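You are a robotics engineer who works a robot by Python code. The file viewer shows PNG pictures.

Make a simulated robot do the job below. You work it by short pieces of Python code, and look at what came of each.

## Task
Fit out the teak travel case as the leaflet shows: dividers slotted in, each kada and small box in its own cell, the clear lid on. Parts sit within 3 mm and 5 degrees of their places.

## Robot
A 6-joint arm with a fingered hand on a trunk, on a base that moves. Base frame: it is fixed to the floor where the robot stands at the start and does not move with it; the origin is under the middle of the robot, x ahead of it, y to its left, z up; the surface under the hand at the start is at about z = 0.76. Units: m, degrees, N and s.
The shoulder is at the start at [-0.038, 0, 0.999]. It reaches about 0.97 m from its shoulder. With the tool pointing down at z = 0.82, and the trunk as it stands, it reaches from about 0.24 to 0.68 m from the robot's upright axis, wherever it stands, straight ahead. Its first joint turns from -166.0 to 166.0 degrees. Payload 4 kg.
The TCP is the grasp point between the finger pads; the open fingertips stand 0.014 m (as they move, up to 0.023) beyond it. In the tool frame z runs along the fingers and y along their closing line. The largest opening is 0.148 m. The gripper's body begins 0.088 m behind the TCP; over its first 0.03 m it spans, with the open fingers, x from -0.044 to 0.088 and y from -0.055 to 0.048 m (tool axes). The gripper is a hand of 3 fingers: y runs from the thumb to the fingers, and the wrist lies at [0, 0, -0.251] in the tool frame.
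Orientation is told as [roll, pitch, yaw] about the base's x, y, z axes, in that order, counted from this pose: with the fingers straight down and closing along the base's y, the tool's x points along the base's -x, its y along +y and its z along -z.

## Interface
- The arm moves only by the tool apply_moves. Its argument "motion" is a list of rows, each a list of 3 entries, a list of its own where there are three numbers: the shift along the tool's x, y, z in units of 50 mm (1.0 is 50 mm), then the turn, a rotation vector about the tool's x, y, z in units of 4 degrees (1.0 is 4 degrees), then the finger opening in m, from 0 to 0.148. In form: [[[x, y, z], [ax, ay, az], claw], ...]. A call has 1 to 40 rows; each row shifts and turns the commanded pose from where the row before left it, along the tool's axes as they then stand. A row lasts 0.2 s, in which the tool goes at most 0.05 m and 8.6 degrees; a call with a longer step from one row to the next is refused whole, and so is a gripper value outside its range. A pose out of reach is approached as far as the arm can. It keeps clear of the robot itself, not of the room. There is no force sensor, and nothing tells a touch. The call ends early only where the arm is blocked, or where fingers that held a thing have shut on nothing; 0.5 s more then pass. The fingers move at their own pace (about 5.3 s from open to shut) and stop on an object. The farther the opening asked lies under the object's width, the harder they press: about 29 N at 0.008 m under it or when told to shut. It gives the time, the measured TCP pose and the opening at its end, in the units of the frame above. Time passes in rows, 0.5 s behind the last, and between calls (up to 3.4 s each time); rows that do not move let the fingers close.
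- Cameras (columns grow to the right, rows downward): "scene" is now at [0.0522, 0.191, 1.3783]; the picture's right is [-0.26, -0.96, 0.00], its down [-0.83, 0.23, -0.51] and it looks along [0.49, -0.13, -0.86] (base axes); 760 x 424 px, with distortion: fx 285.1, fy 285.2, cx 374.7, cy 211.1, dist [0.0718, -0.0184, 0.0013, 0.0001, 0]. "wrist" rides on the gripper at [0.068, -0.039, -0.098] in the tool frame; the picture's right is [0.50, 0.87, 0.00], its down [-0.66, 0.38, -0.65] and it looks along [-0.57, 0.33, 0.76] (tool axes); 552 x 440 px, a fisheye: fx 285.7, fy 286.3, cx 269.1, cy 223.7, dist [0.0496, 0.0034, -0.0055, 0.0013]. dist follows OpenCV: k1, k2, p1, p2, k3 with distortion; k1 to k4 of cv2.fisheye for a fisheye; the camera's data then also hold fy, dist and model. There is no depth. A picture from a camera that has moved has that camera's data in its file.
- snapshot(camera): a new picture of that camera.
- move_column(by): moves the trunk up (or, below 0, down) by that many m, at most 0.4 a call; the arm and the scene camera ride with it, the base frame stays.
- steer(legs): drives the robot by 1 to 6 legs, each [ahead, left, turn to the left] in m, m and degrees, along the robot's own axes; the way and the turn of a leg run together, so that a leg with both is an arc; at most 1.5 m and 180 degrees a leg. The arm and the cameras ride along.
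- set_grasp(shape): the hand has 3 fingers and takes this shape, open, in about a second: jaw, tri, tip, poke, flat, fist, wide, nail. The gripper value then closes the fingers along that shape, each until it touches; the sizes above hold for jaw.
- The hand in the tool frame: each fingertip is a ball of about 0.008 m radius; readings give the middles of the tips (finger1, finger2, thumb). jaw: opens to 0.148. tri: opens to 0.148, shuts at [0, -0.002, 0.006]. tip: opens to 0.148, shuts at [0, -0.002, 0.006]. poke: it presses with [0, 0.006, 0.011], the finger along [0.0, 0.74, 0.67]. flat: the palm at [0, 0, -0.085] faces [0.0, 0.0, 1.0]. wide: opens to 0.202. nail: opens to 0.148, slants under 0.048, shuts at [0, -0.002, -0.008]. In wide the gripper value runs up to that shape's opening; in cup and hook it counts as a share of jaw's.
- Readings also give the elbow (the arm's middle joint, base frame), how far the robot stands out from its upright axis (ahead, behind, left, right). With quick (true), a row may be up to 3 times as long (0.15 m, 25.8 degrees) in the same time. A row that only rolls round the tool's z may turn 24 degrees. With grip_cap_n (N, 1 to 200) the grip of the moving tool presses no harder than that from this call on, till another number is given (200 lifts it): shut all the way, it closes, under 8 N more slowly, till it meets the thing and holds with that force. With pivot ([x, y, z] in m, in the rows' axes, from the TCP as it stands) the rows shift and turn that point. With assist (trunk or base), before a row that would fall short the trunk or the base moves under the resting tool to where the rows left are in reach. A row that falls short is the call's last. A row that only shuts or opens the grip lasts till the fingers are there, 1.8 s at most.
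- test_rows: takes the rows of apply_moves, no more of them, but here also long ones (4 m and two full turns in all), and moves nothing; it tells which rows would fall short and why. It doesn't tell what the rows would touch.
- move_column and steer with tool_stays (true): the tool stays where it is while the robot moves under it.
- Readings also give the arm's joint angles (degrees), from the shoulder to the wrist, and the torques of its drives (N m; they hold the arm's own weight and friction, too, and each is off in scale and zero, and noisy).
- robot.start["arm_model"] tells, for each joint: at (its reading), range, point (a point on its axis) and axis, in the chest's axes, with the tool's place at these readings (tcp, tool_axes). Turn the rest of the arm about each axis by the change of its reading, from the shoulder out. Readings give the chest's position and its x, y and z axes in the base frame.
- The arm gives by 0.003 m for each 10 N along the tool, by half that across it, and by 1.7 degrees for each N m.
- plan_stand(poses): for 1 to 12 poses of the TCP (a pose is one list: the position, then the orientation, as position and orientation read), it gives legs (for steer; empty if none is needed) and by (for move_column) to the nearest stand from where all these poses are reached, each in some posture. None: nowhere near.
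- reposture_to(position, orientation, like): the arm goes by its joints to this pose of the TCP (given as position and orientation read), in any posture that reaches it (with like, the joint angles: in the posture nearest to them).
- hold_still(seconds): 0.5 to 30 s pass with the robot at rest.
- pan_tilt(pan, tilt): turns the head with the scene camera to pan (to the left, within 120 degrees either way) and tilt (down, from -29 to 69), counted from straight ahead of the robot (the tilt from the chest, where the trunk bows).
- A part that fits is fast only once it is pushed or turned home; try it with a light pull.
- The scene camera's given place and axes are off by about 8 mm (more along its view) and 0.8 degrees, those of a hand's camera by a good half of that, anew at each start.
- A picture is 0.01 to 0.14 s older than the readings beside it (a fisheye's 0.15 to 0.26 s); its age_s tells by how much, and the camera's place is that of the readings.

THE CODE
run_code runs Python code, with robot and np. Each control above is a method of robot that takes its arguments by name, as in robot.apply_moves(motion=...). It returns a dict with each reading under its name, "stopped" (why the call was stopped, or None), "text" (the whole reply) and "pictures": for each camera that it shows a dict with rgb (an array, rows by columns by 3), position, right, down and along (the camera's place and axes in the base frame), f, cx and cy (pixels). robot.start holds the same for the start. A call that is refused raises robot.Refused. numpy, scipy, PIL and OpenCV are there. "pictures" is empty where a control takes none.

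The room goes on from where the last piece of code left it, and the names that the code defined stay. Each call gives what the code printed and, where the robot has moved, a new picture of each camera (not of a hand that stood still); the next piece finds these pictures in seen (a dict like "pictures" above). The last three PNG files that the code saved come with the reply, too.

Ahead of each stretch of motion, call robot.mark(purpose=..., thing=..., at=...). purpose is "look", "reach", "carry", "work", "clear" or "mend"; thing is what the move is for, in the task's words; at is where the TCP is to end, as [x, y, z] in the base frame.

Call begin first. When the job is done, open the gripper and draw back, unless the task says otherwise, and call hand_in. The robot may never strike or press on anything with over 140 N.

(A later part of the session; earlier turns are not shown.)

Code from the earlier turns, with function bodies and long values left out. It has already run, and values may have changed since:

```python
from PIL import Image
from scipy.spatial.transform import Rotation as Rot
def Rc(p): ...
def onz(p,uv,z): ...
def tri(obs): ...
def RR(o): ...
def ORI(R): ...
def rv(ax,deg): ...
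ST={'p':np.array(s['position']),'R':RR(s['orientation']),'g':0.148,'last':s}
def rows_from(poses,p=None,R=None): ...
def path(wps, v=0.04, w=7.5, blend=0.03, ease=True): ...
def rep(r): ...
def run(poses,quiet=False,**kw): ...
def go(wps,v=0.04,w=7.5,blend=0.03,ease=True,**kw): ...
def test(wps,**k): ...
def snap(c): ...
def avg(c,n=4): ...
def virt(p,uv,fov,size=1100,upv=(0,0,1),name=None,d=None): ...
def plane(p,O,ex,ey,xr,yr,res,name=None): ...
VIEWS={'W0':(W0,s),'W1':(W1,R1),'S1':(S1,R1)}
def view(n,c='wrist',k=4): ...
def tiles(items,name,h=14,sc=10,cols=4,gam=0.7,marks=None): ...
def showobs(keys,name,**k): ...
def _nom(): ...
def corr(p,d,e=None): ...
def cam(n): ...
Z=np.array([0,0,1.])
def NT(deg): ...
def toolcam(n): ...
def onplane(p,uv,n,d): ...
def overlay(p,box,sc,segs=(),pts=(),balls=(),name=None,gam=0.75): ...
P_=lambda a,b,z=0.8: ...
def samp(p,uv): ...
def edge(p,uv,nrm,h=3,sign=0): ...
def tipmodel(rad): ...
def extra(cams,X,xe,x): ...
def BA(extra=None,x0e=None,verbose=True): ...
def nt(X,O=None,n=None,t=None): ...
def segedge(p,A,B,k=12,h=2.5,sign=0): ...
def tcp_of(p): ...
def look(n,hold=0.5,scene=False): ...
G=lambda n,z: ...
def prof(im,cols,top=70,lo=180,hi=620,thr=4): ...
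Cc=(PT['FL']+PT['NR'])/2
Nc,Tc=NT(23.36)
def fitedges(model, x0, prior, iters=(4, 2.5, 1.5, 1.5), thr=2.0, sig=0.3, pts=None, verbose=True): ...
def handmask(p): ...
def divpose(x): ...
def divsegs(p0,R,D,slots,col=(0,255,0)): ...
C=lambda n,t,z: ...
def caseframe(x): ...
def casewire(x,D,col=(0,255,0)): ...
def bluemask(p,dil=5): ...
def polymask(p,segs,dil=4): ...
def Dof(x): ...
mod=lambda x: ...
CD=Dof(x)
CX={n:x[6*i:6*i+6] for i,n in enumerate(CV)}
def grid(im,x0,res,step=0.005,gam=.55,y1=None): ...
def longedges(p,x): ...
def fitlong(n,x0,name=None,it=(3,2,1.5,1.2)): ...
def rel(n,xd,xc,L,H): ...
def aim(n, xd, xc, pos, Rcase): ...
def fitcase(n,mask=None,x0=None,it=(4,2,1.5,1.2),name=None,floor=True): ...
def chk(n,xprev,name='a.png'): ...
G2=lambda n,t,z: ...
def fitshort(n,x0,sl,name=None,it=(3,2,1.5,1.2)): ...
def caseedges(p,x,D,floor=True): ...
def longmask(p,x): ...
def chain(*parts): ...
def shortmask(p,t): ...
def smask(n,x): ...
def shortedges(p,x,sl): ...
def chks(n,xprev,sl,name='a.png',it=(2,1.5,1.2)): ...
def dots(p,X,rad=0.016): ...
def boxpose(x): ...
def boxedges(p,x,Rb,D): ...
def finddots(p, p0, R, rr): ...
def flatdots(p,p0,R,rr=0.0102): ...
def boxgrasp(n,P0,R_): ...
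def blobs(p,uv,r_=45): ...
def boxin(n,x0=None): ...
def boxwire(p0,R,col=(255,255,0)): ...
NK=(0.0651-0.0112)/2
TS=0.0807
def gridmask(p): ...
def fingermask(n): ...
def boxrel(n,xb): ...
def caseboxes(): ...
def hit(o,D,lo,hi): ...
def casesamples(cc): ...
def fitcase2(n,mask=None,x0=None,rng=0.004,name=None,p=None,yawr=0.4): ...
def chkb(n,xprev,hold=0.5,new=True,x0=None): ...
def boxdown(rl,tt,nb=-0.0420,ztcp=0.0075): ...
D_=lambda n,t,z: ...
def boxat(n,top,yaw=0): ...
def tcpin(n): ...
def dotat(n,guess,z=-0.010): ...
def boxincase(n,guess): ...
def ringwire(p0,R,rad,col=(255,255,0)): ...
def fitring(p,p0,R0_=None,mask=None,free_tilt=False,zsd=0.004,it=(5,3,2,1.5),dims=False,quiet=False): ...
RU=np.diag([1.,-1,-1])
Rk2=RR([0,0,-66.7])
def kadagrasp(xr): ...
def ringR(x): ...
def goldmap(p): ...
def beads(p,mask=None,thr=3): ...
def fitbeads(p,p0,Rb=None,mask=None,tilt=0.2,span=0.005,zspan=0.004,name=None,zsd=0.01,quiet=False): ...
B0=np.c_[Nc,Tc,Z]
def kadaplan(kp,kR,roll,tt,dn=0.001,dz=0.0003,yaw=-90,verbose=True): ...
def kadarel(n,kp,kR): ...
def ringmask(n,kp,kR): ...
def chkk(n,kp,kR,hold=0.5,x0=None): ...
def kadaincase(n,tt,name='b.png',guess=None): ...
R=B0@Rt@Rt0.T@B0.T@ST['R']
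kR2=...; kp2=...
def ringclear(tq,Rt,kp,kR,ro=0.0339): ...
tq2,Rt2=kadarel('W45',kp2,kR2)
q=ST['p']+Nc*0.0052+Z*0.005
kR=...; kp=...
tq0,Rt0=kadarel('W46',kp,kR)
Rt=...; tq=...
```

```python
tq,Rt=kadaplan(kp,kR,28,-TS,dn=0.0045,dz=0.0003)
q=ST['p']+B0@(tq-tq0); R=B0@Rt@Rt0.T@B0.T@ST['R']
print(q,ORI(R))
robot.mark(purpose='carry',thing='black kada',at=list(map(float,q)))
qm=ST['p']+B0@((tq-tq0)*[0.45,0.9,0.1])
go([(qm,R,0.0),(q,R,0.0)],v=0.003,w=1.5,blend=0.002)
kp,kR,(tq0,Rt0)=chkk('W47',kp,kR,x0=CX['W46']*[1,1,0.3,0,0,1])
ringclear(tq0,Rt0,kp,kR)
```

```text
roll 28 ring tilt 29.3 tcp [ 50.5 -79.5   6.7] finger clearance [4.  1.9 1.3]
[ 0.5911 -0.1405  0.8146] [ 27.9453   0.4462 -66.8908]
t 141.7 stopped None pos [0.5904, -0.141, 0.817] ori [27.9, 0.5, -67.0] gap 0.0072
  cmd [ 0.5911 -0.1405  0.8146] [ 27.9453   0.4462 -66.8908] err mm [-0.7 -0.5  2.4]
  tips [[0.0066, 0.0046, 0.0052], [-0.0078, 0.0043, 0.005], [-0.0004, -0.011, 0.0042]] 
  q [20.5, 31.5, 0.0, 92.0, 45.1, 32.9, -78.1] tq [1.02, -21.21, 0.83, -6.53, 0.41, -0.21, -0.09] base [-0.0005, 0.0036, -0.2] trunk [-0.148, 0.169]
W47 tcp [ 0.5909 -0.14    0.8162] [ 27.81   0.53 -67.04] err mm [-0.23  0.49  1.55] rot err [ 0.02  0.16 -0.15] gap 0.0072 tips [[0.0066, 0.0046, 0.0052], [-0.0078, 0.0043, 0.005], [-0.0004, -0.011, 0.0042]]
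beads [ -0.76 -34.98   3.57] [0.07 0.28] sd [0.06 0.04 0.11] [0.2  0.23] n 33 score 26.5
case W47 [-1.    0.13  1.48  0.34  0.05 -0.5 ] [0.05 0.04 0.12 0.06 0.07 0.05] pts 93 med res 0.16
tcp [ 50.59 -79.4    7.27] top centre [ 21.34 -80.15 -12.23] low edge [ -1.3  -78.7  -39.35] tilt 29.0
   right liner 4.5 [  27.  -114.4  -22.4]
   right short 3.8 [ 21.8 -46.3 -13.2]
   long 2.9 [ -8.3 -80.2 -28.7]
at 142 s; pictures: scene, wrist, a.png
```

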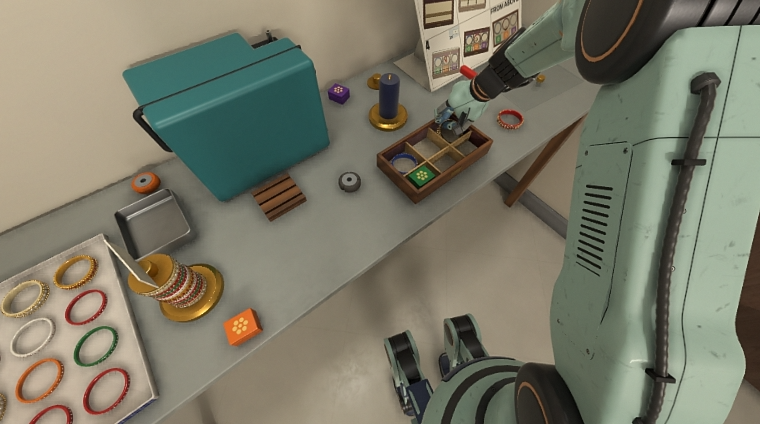

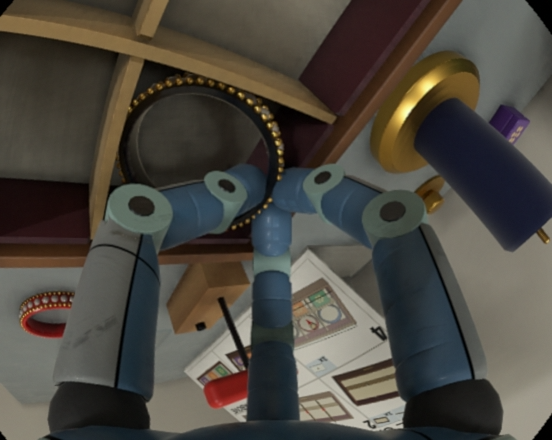

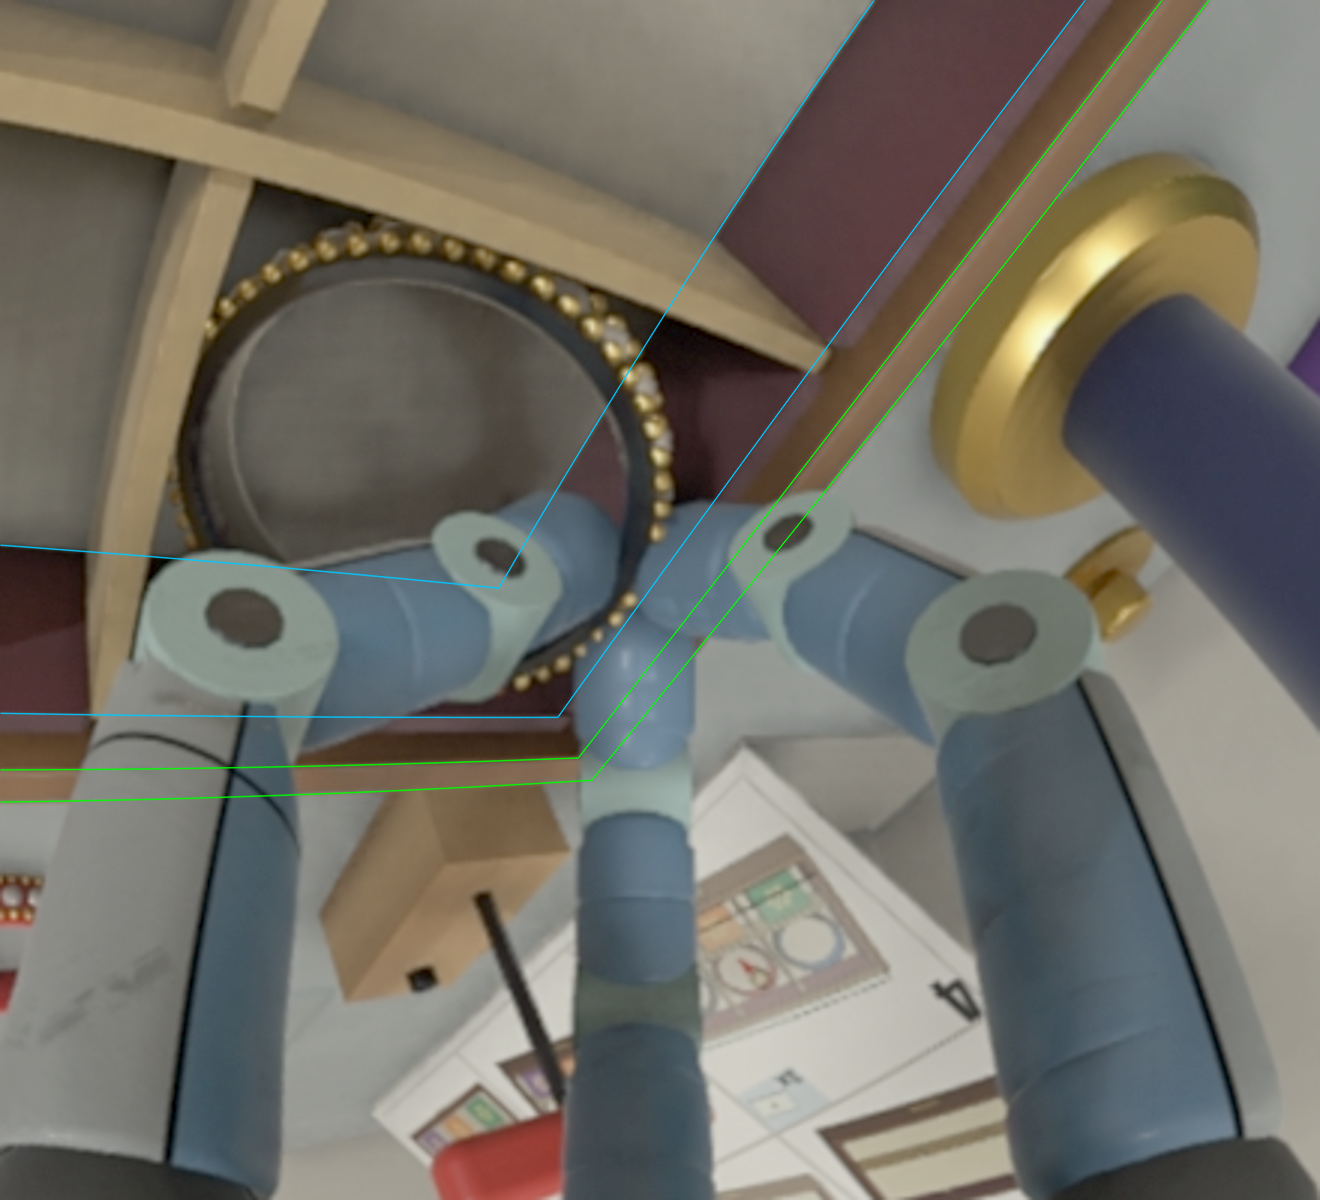

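```python
q=ST['p']+B0@np.array([-0.0009,-0.0004,-0.0009]); R=ST['R']
robot.mark(purpose='carry',thing='black kada',at=list(map(float,q)))
run([(q,R,0.0),(q,R,0.0),(q,R,0.016)])
look('W48',0.8); fitcase2('W48',fingermask('W48'),x0=CX['W47'],name='a.png'); e=kadaincase('W48',-TS)
```

```text
t 143.7 stopped None pos [0.5891, -0.1413, 0.8151] ori [27.8, 0.5, -67.0] gap 0.0148
  cmd [ 0.5904 -0.1412  0.8137] [ 27.9453   0.4462 -66.8908] err mm [-1.3 -0.1  1.4]
  tips [[0.0115, 0.0072, 0.0049], [-0.0132, 0.0076, 0.0052], [0.0001, -0.0152, 0.0057]] 
  q [20.6, 31.5, 0.0, 92.2, 45.3, 32.8, -78.4] tq [0.74, -21.35, 0.91, -6.73, 0.37, -0.17, -0.12] base [-0.0005, 0.0036, -0.2] trunk [-0.148, 0.169]
W48 tcp [ 0.5885 -0.1414  0.8156] [ 27.8    0.53 -67.09] err mm [-1.89 -0.16  1.84] rot err [ 0.03  0.16 -0.2 ] gap 0.0146 tips [[0.0132, 0.0073, 0.0062], [-0.013, 0.0085, 0.0058], [-0.0005, -0.0155, 0.0056]]
case W48 [-2.31 -0.03  1.91  0.39  0.07 -0.56] [0.06 0.03 0.12 0.05 0.07 0.05] pts 113 med res 0.17
beads [ 567.79 -148.88  779.77] [-0.89 -0.34] sd [0.11 0.07 0.17] [0.26 0.22] n 28 score 22.2
kada at [ 27.32 -78.67 -29.52] off [0.37 2.03]
at 145 s; pictures: scene, wrist, a.png, b.png
```

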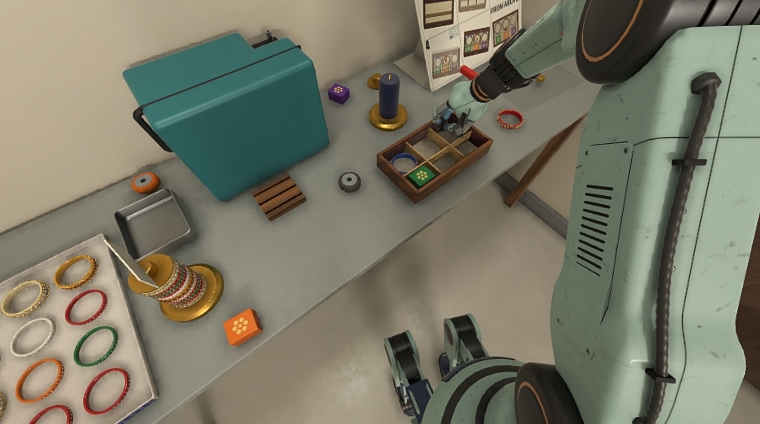

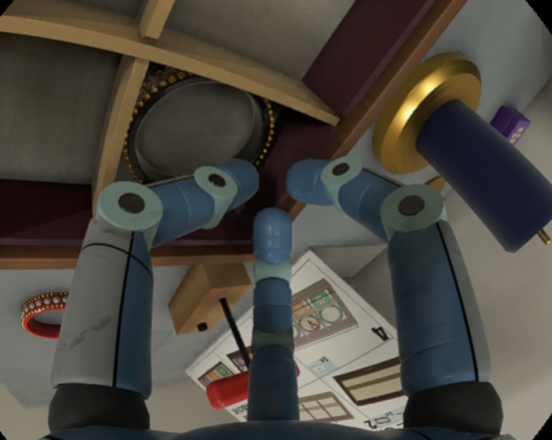

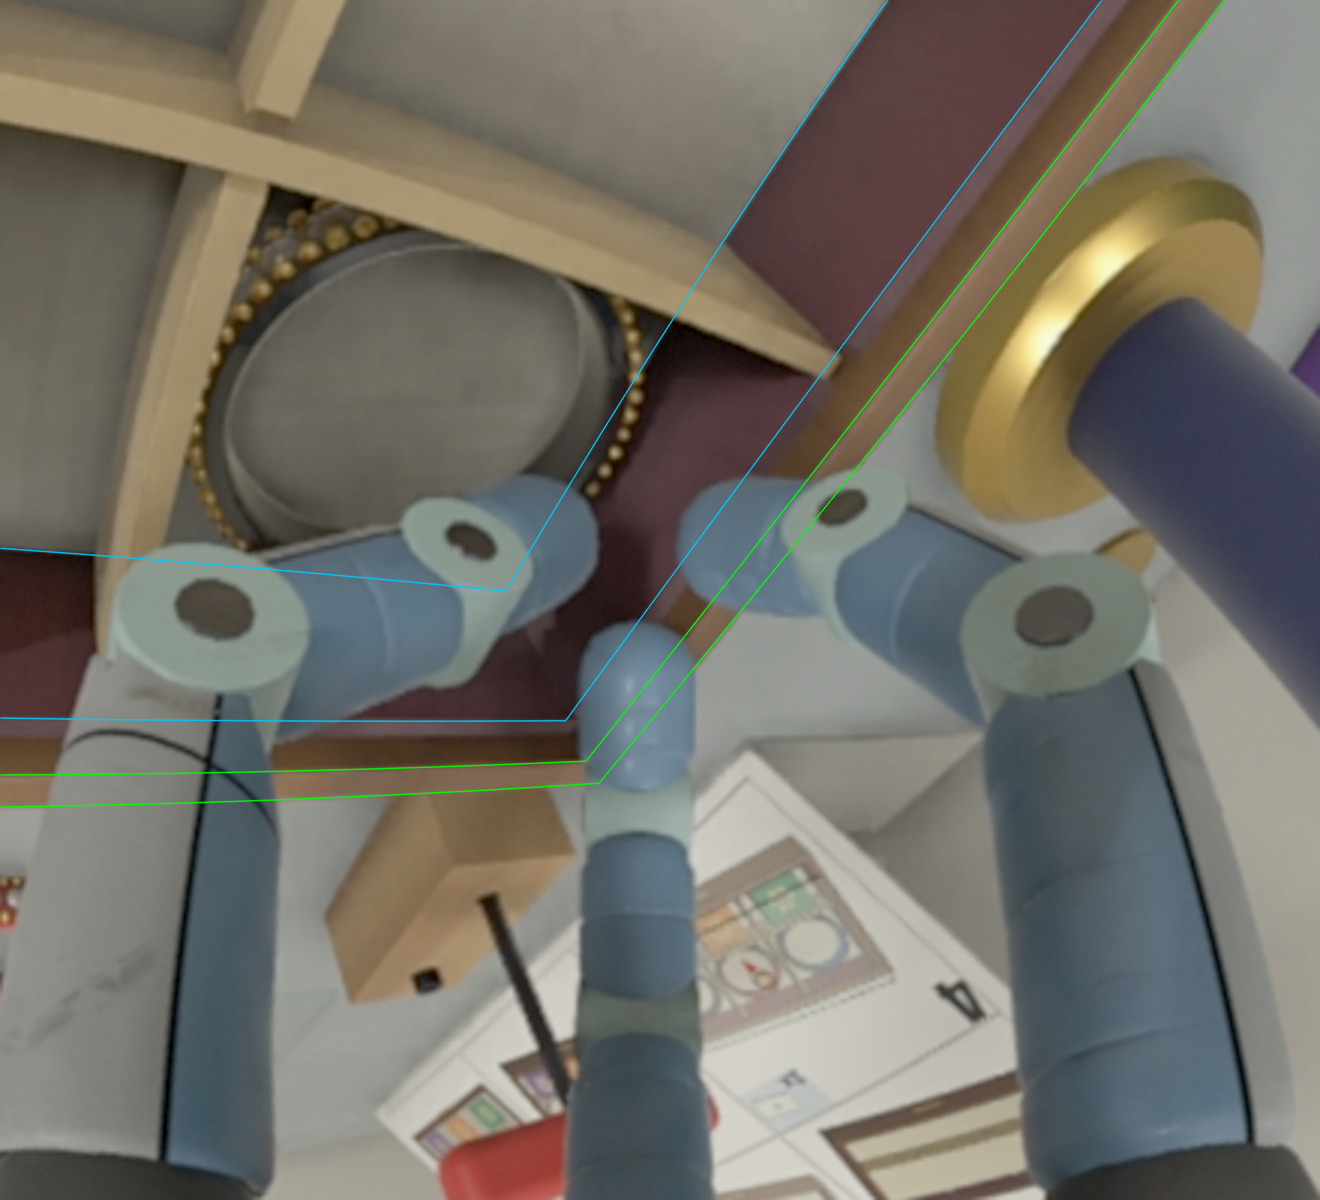

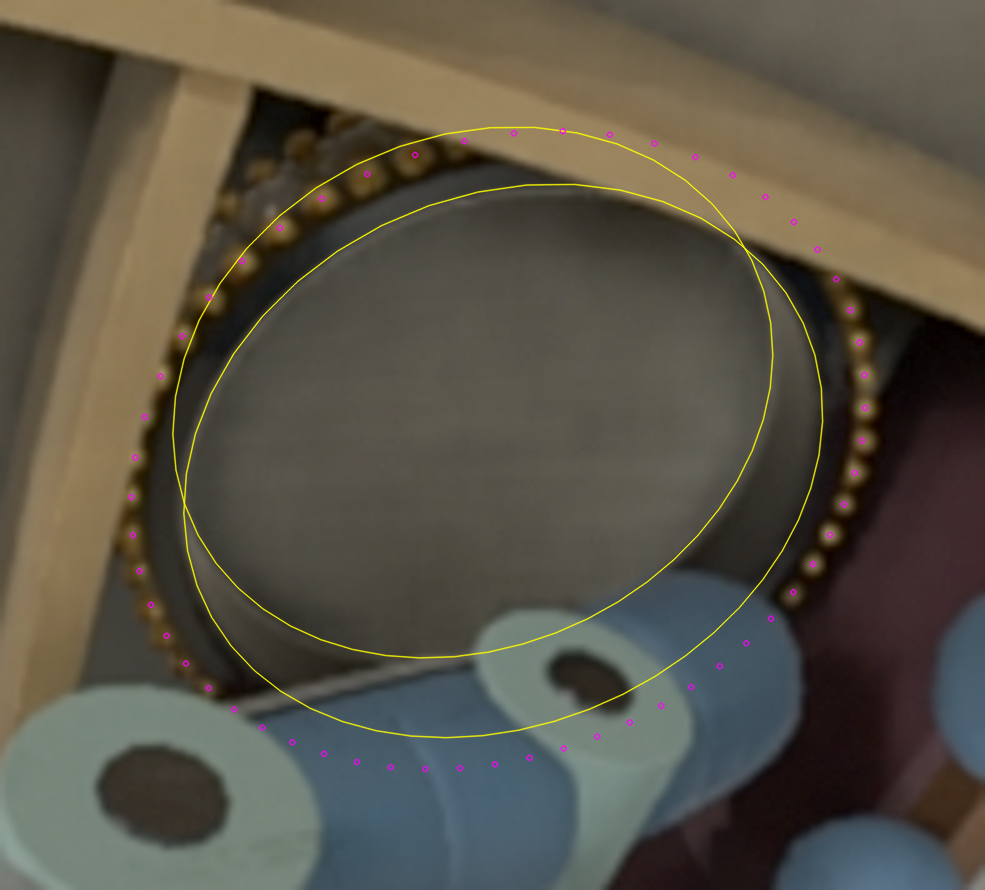

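```python
print(list(VIEWS.keys()))
pr=np.array([0.5864,-0.3514,0.774])+0.0335*Rk2[:,1]
print(pr, ORI(Rk2))
print(test([(ST['p']+[0,0,0.05],ST['R'],0.02),(pr+[0,0,0.08],Rk2,0.025),(pr,Rk2,0.025)]))
```

```text
['W0', 'W1', 'S1', 'W2', 'W3', 'S3', 'W4', 'W5', 'W6', 'S6', 'W7', 'S7', 'W8', 'W9', 'W10', 'W11', 'W12', 'W13', 'W14', 'S14', 'W15', 'W16', 'W17', 'W18', 'W19', 'S19', 'W20', 'W21', 'W22', 'W23', 'S23', 'W24', 'W25', 'W26', 'W27', 'W28', 'W29', 'W30', 'W31', 'W32', 'W33', 'W34', 'W35', 'W36', 'W37', 'W38', 'W39', 'W40', 'W41', 'W42', 'W43', 'W44', 'W45', 'S45', 'W46', 'W47', 'W48']
[ 0.6172 -0.3381  0.774 ] [  0.    0.  -66.7]
would fall short: row 7, 8 (row 7: the arm is stretched; short by 0.011 m and 2.0 degrees; no clear posture reaches the last pose from here; it does with the base 0.1 m ahead and 0.0 to the left; it does with the tool turned by [-6.0, -14.0, 0.0] degrees about the base axes; with assist the robot looks for a place from which the rows are in reach)
fingertips at the last pose, as now bent (base frame): [[0.619, -0.324, 0.77], [0.629, -0.348, 0.77], [0.602, -0.345, 0.77]]
None
at 145 s; pictures: scene, wrist
```

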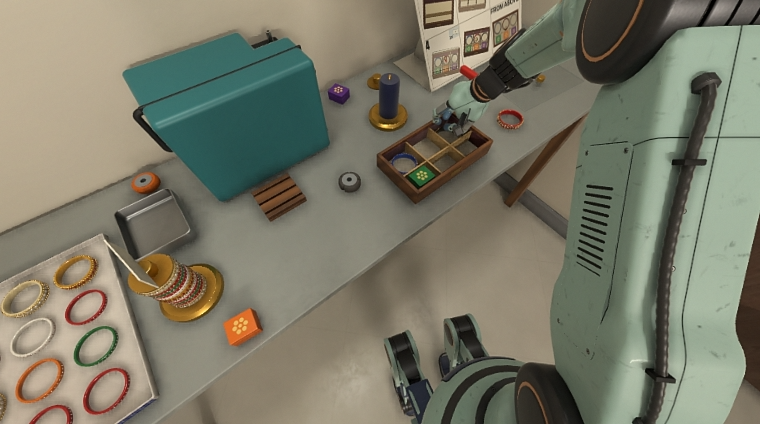

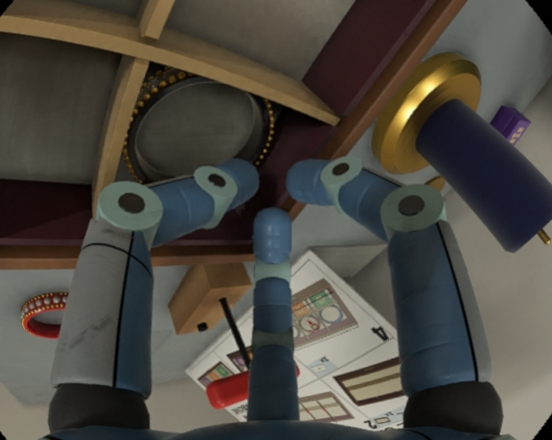

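```python
RC=np.array([0.5864,-0.3514,0.7728])
for yaw in(-25,-10,0,15):
    Rr_=RR([0,0,yaw]); pr=RC+[0,0,0.002]+0.0335*Rr_[:,1]
    print(yaw,pr); test([(C(0.035,-0.085,0.865),Rr_,0.02),(pr+[0,0,0.08],Rr_,0.025),(pr,Rr_,0.025)])
view('S48','scene'); s=cam('S48')
overlay(s,(400,30,600,170),6,ringwire(RC,np.eye(3),0.033),name='a.png')
overlay(cam('S45'),(400,30,600,170),6,ringwire(RC,np.eye(3),0.033),name='b.png')
overlay(cam('S23'),(400,30,600,170),6,ringwire(RC,np.eye(3),0.033),name='c.png')
```

```text
-25 [ 0.6006 -0.321   0.7748]
every row is in reach
fingertips at the last pose, as now bent (base frame): [[0.591, -0.309, 0.771], [0.615, -0.32, 0.771], [0.593, -0.336, 0.771]]
-10 [ 0.5922 -0.3184  0.7748]
every row is in reach
fingertips at the last pose, as now bent (base frame): [[0.58, -0.309, 0.771], [0.606, -0.314, 0.771], [0.589, -0.335, 0.771]]
0 [ 0.5864 -0.3179  0.7748]
every row is in reach
fingertips at the last pose, as now bent (base frame): [[0.573, -0.31, 0.771], [0.599, -0.31, 0.771], [0.586, -0.334, 0.771]]
15 [ 0.5777 -0.319   0.7748]
every row is in reach
fingertips at the last pose, as now bent (base frame): [[0.562, -0.315, 0.771], [0.587, -0.309, 0.771], [0.581, -0.335, 0.771]]
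at 145 s; pictures: scene, wrist, a.png, b.png, c.png
```

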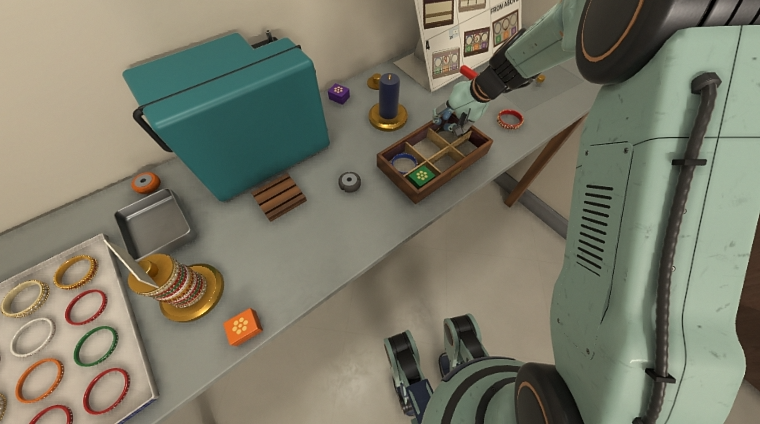

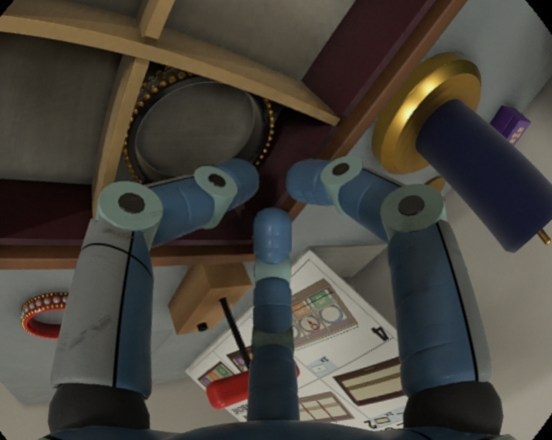

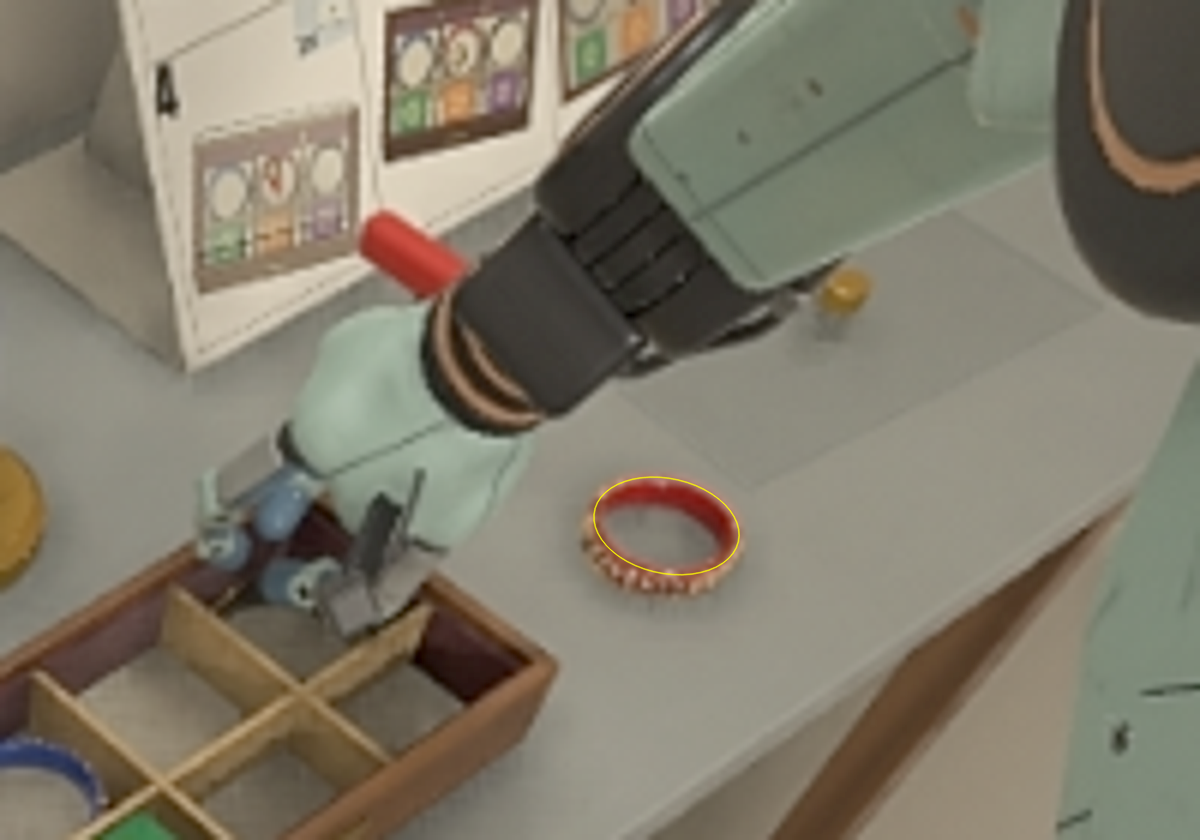

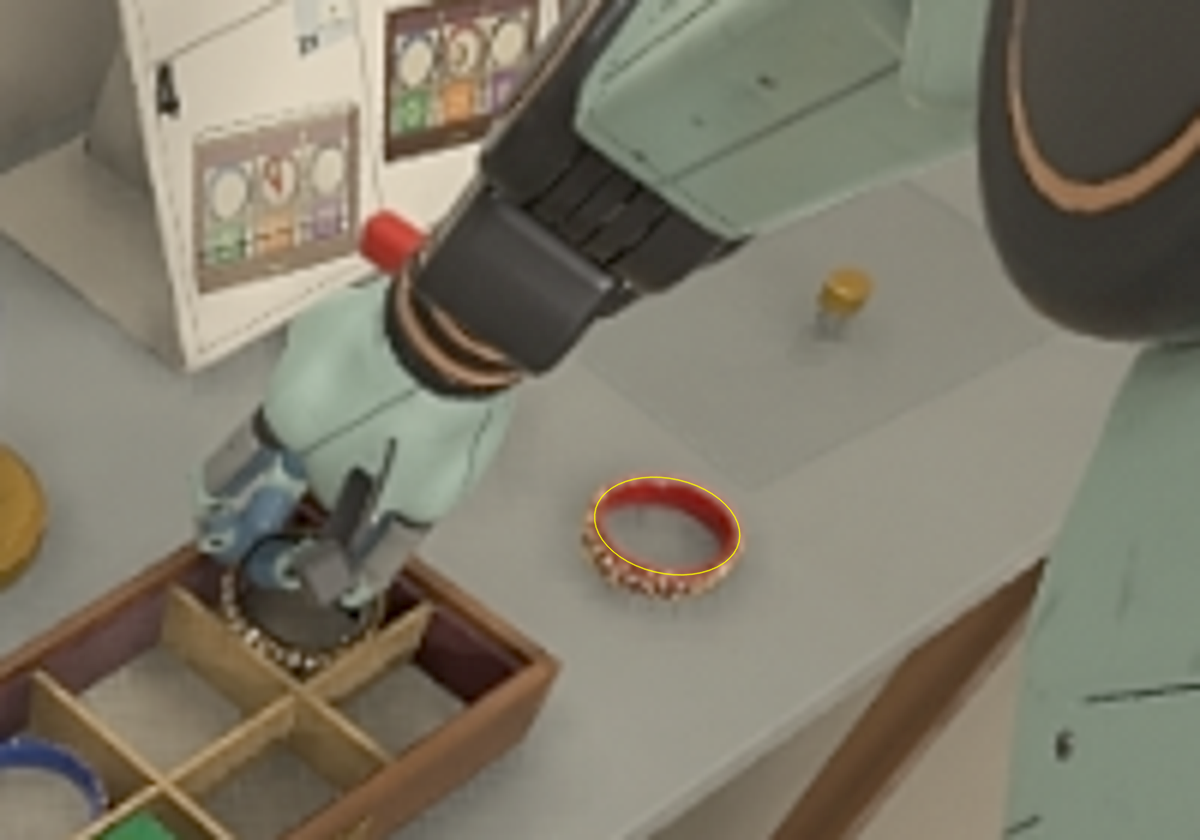

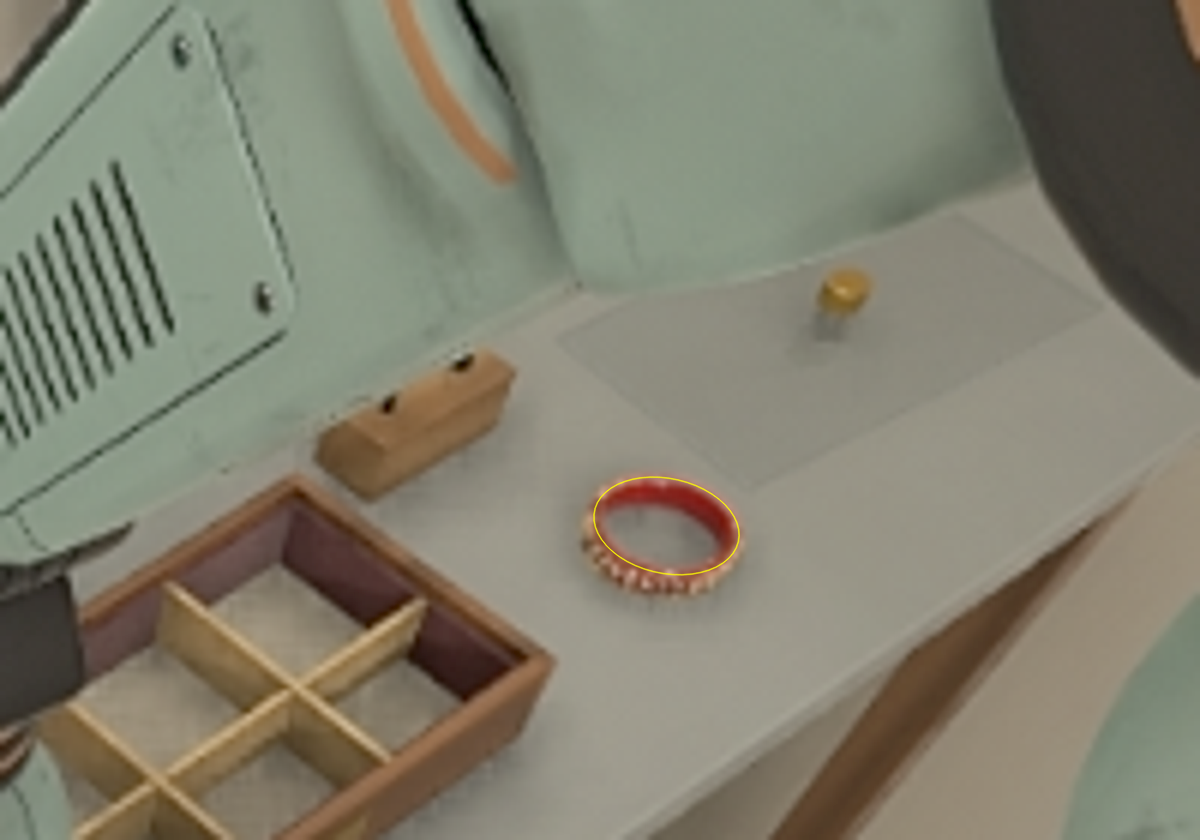

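```python
for n,f in (('S1','a.png'),('S14','b.png')):
    overlay(cam(n),(430,40,550,130),8,name=f)
overlay(cam('W48'),(140,240,320,420),5,name='c.png')
```

```text
at 145 s; pictures: a.png, b.png, c.png
```

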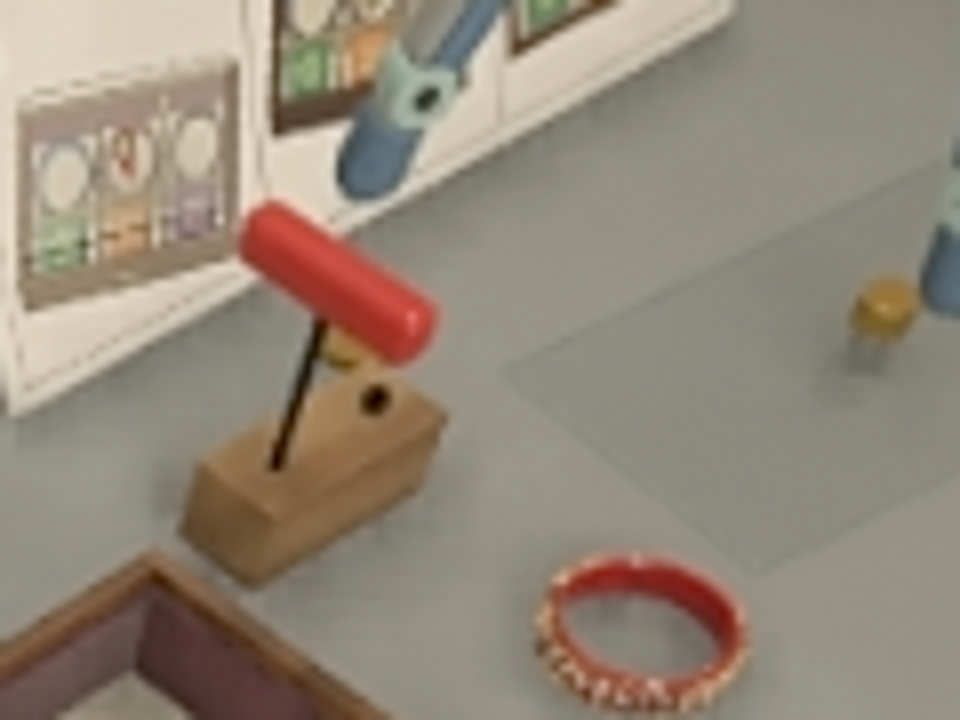

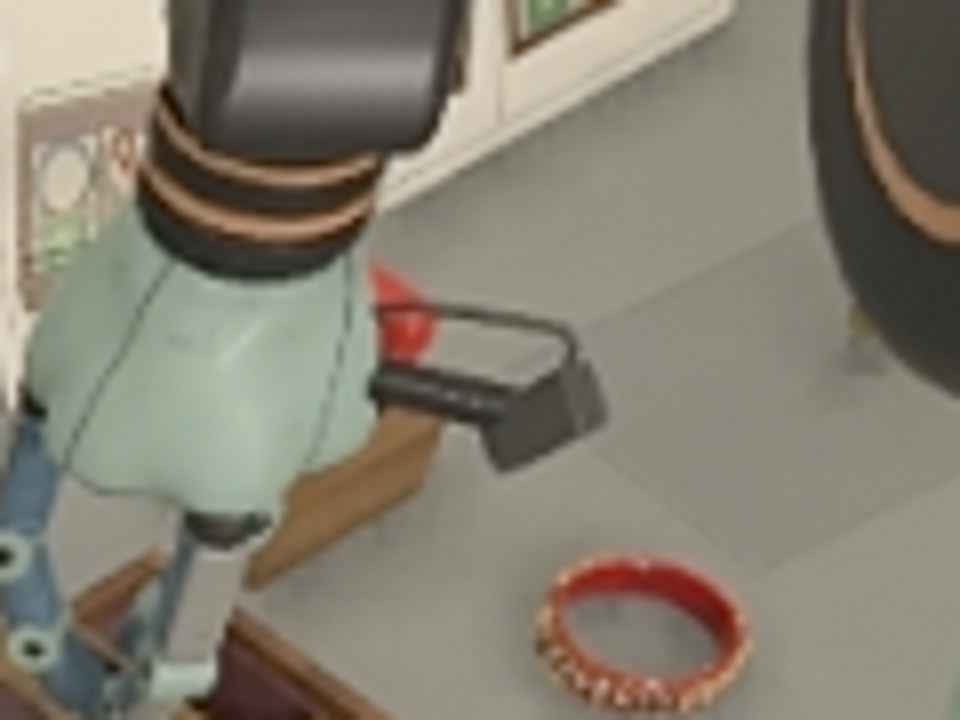

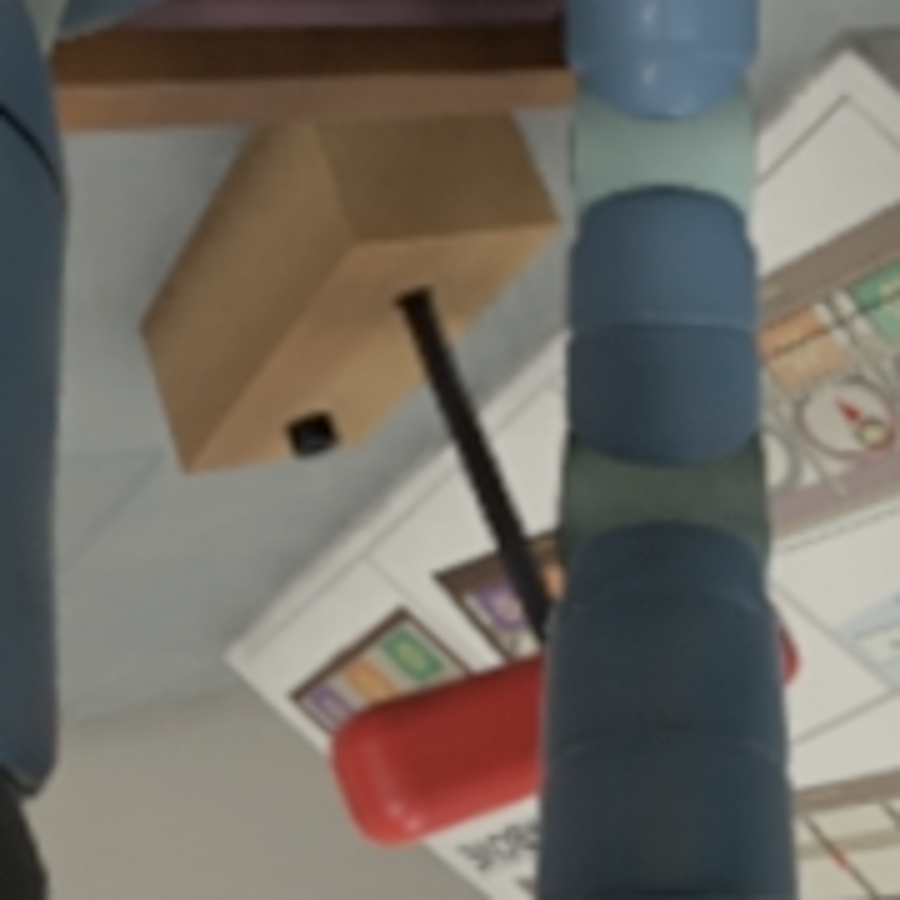

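```python
S_=lambda u,v:(cam('S1'),(430+u/8-.44,40+v/8-.44)); W_=lambda u,v:(cam('W48'),(140+u/5-.4,240+v/5-.4))
print('handle near',tri([S_(420,335),W_(348,790)])); print('handle far',tri([S_(258,225),W_(790,630)]))
print('shaft foot',tri([S_(277,467),W_(412,297)])); print('block near right top',tri([S_(449,412),W_(188,472)])); print('block near left top',tri([S_(275,520),W_(355,245)]))
print('lid corners',[onz(*S_(u,v),0.763) for u,v in ((503,372),(758,570))])
```

```text
handle near (array([ 0.6439, -0.2596,  0.866 ]), [0.0009764513351728413, 0.0009764513351729552])
handle far (array([ 0.7135, -0.2279,  0.8669]), [0.0030894772850403977, 0.0030894772850404584])
shaft foot (array([ 0.6771, -0.2433,  0.7942]), [0.0003048478685895672, 0.00030484786858950215])
block near right top (array([ 0.6885, -0.3172,  0.7919]), [0.00015108361101299168, 0.00015108361101295973])
block near left top (array([ 0.6511, -0.2312,  0.7945]), [0.00017547790964520608, 0.00017547790964508734])
lid corners [array([[ 0.735 , -0.3729,  0.763 ]]), array([[ 0.6064, -0.4102,  0.763 ]])]
at 145 s; pictures: none, as the robot has not moved
```

```python
Rk3=RR([0,0,-20]); q=C(0.045,-0.105,0.866)
robot.mark(purpose='clear',thing='black kada',at=list(map(float,q)))
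go([(ST['p']+[-0.002,-0.001,0.022],RR([22,0,-62]),0.016),(q,Rk3,0.025)],v=0.025,w=8,blend=0.015)
look('W49'); fitcase2('W49',fingermask('W49'),x0=np.r_[-.001,0,.0005,0,0,np.radians(-.5)],name='a.png'); e=kadaincase('W49',-TS)
```

```text
t 146.7 stopped None pos [0.5956, -0.1654, 0.8686] ori [0.0, -0.1, -20.2] gap 0.0236
  cmd [ 0.5973 -0.1647  0.866 ] [  0.   0. -20.] err mm [-1.7 -0.7  2.6]
  tips [[0.018, 0.0102, 0.0062], [-0.0166, 0.01, 0.0062], [0.0006, -0.02, 0.0059]] 
  q [15.4, 40.6, 0.0, 58.5, 3.1, 69.9, -85.9] tq [0.87, -24.39, 0.81, -7.48, 0.16, -0.02, -0.09] base [-0.0005, 0.0036, -0.2] trunk [-0.148, 0.169]
W49 tcp [ 0.5958 -0.1637  0.8685] [ -0.17  -0.09 -20.32] err mm [-1.52  1.05  2.49] rot err [-0.19 -0.03 -0.32] gap 0.0236 tips [[0.018, 0.0102, 0.0062], [-0.0166, 0.01, 0.0062], [0.0006, -0.02, 0.0059]]
case W49 [-1.51  0.65  0.96  0.14 -0.49 -0.59] [0.05 0.05 0.1  0.07 0.1  0.04] pts 244 med res 0.16
beads [ 567.29 -147.59  780.21] [-0.77 -0.08] sd [0.06 0.06 0.26] [0.41 0.36] n 52 score 43.1
kada at [ 26.34 -77.82 -28.74] off [-0.61  2.88]
at 147 s; pictures: scene, wrist, a.png, b.png
```

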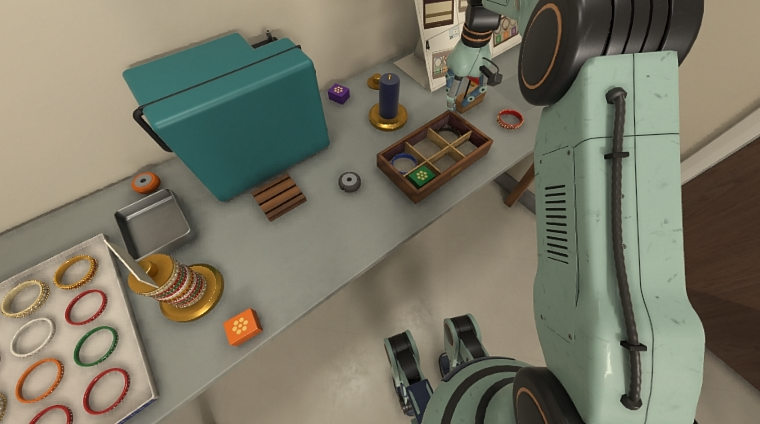

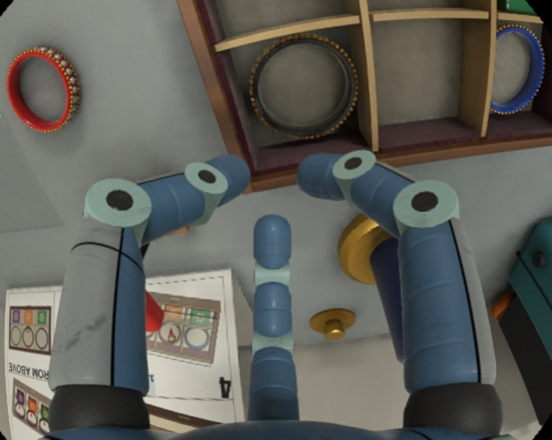

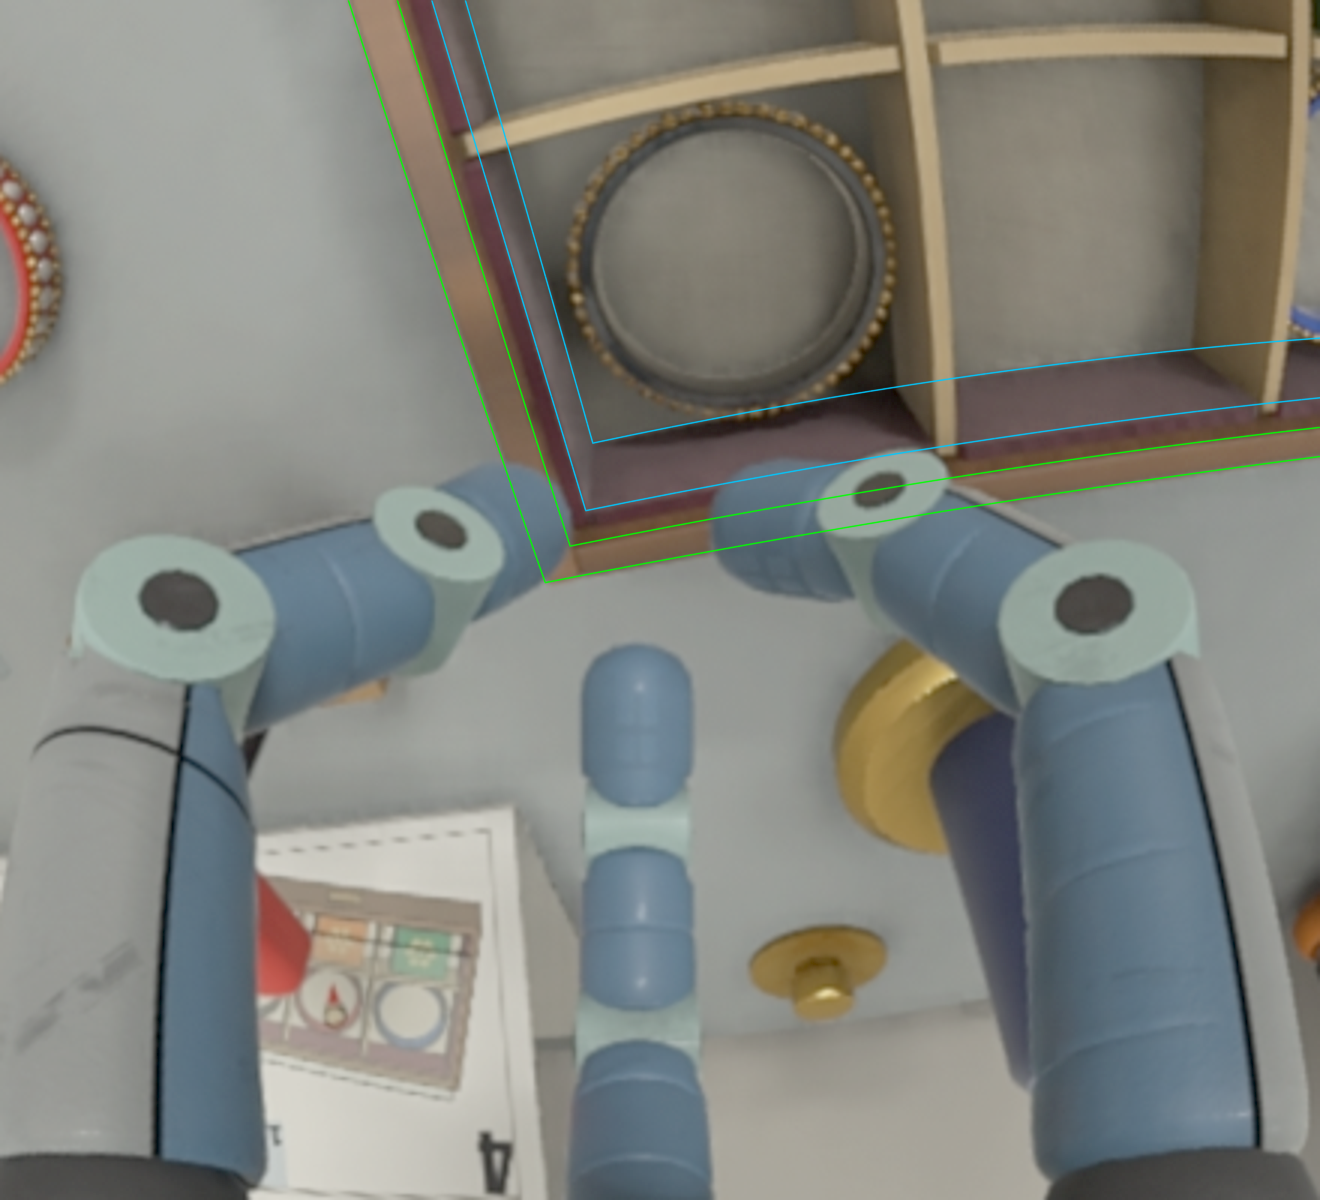

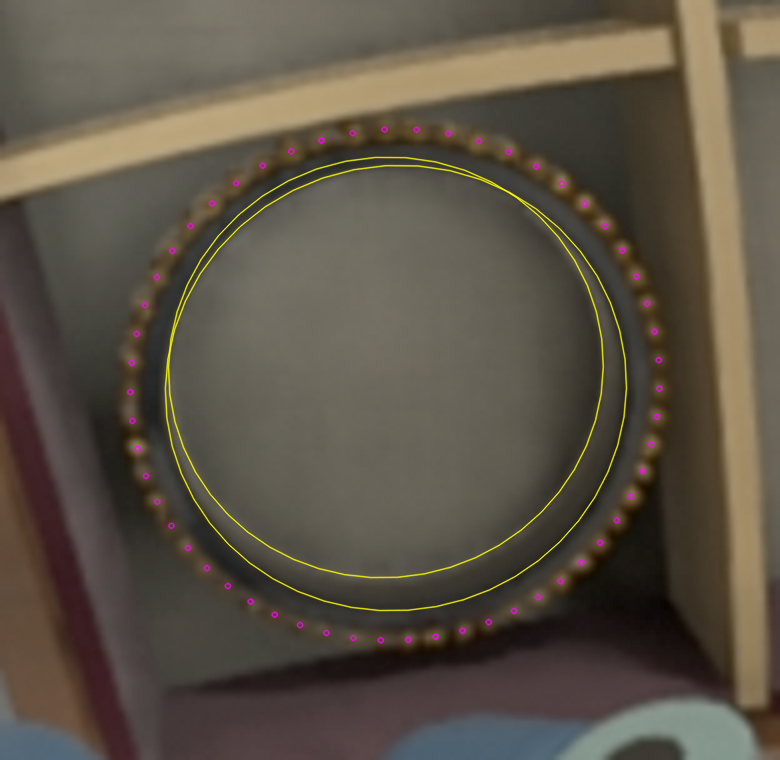

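```python
eb=kadaincase('W49',TS,name='b.png')
def fingerclear(tq,Rt,rad):
    lo,hi=caseboxes(); out=[]
    for d in tipmodel(1.):
        d=np.r_[d[:2],0]; J=[d*rad+[0,0,.006],d*np.interp(rad,[.008,.02,.05],[.023,.0303,.05])+[0,0,-.016],d*np.interp(rad,[.02,.05],[.049,.058])+[0,0,-.041]]; m=1
        for X in np.r_[np.linspace(J[0],J[1],12),np.linspace(J[1],J[2],12)]:
            X=tq+Rt@X; m=min(m,np.linalg.norm(np.maximum(np.maximum(lo-X,X-hi),0),axis=1).min()-0.0085)
        out.append(m)
    return (np.array(out)*1000).round(1)
for rad in(0.0125,0.0145,0.0163,0.018):
    s_=np.sqrt(0.0211**2-(rad*.866)**2)-rad/2
    print(rad,round(s_*1000,1),[fingerclear(np.array([NK,-TS-s_,z]),RR([0,0,-60]),rad) for z in(-0.021,-0.0225)],fingerclear(np.array([NK,-TS,-0.0225]),RR([0,0,-60]),rad))
print(tcpin('W49'))
```

```text
beads [507.59  -3.19 781.61] [1.4  0.62] sd [0.14 0.52 0.56] [0.34 0.35] n 29 score 22.7
kada at [ 27.19  78.44 -27.74] off [ 0.24 -2.26]
0.0125 11.9 [array([10.2,  4. ,  4.3]), array([9.2, 3. , 3.7])] [0.5 3.  3.8]
0.0145 9.7 [array([8.1, 3.6, 4.1]), array([7.1, 2.7, 3.2])] [-0.1  2.7  3.2]
0.0163 7.5 [array([6. , 3.2, 3.6]), array([4.9, 2.3, 2.6])] [-0.8  2.3  2.6]
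0.018 5.2 [array([3.6, 2.8, 2.9]), array([2.6, 2. , 2.1])] [-1.5  2.   2.1]
[ 0.0471 -0.1035  0.0594]
at 147 s; pictures: b.png
```

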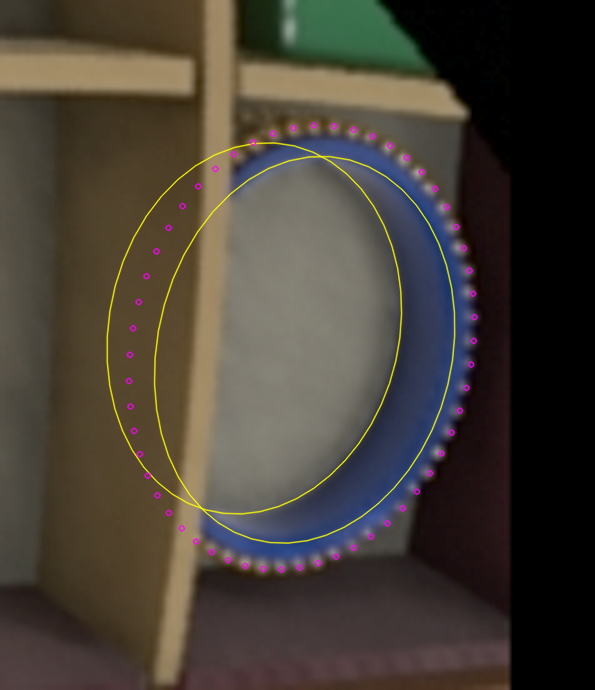

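```python
OFF=np.array([0.0017,0.0012,0.0011]); Rp=RR([0,0,-37.0])
cq=lambda n,t,z: Cc+B0@(np.array([n,t,z])-OFF)
q=cq(NK,-TS-0.0035,-0.0215)
robot.mark(purpose='work',thing='black kada',at=list(map(float,cq(NK,-TS-0.010,-0.0215))))
run(chain(([(cq(NK,-TS-0.0035,0.026),Rp,0.014)],dict(v=0.018,w=7)),([(q,Rp,0.014)],dict(v=0.011))))
look('W50'); fitcase2('W50',fingermask('W50'),x0=np.r_[-.0013,0,.001,0,0,np.radians(-.55)],name='a.png'); e=kadaincase('W50',-TS); print(tcpin('W50'))
```

```text
t 149.8 stopped None pos [0.5705, -0.1553, 0.7892] ori [-0.1, -0.1, -36.9] gap 0.0137
  cmd [ 0.5714 -0.1546  0.7854] [  0.   0. -37.] err mm [-0.9 -0.7  3.8]
  tips [[0.0129, 0.0081, 0.006], [-0.0132, 0.0067, 0.006], [0.0004, -0.0137, 0.0061]] 
  q [14.7, 41.1, 0.0, 71.7, 3.3, 56.3, -69.3] tq [0.48, -23.65, 0.89, -5.94, 0.23, -0.11, -0.12] base [-0.0005, 0.0036, -0.2] trunk [-0.148, 0.169]
W50 tcp [ 0.5709 -0.1537  0.7872] [ -0.05  -0.04 -37.13] err mm [-0.43  0.85  1.86] rot err [-0.06 -0.01 -0.13] gap 0.0138 tips [[0.0127, 0.0065, 0.0066], [-0.0132, 0.0067, 0.006], [0.0004, -0.0137, 0.0061]]
case W50 [-0.39  1.39  0.34  0.06  0.05 -0.66] [0.05 0.03 0.1  0.06 0.05 0.04] pts 139 med res 0.16
beads [ 570.5  -147.67  778.08] [-0.99 -0.95] sd [0.13 0.04 0.21] [0.23 0.2 ] n 27 score 21.7
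kada at [ 28.53 -79.82 -30.11] off [1.58 0.88]
[ 0.0266 -0.0856 -0.021 ]
at 150 s; pictures: scene, wrist, a.png, b.png
```

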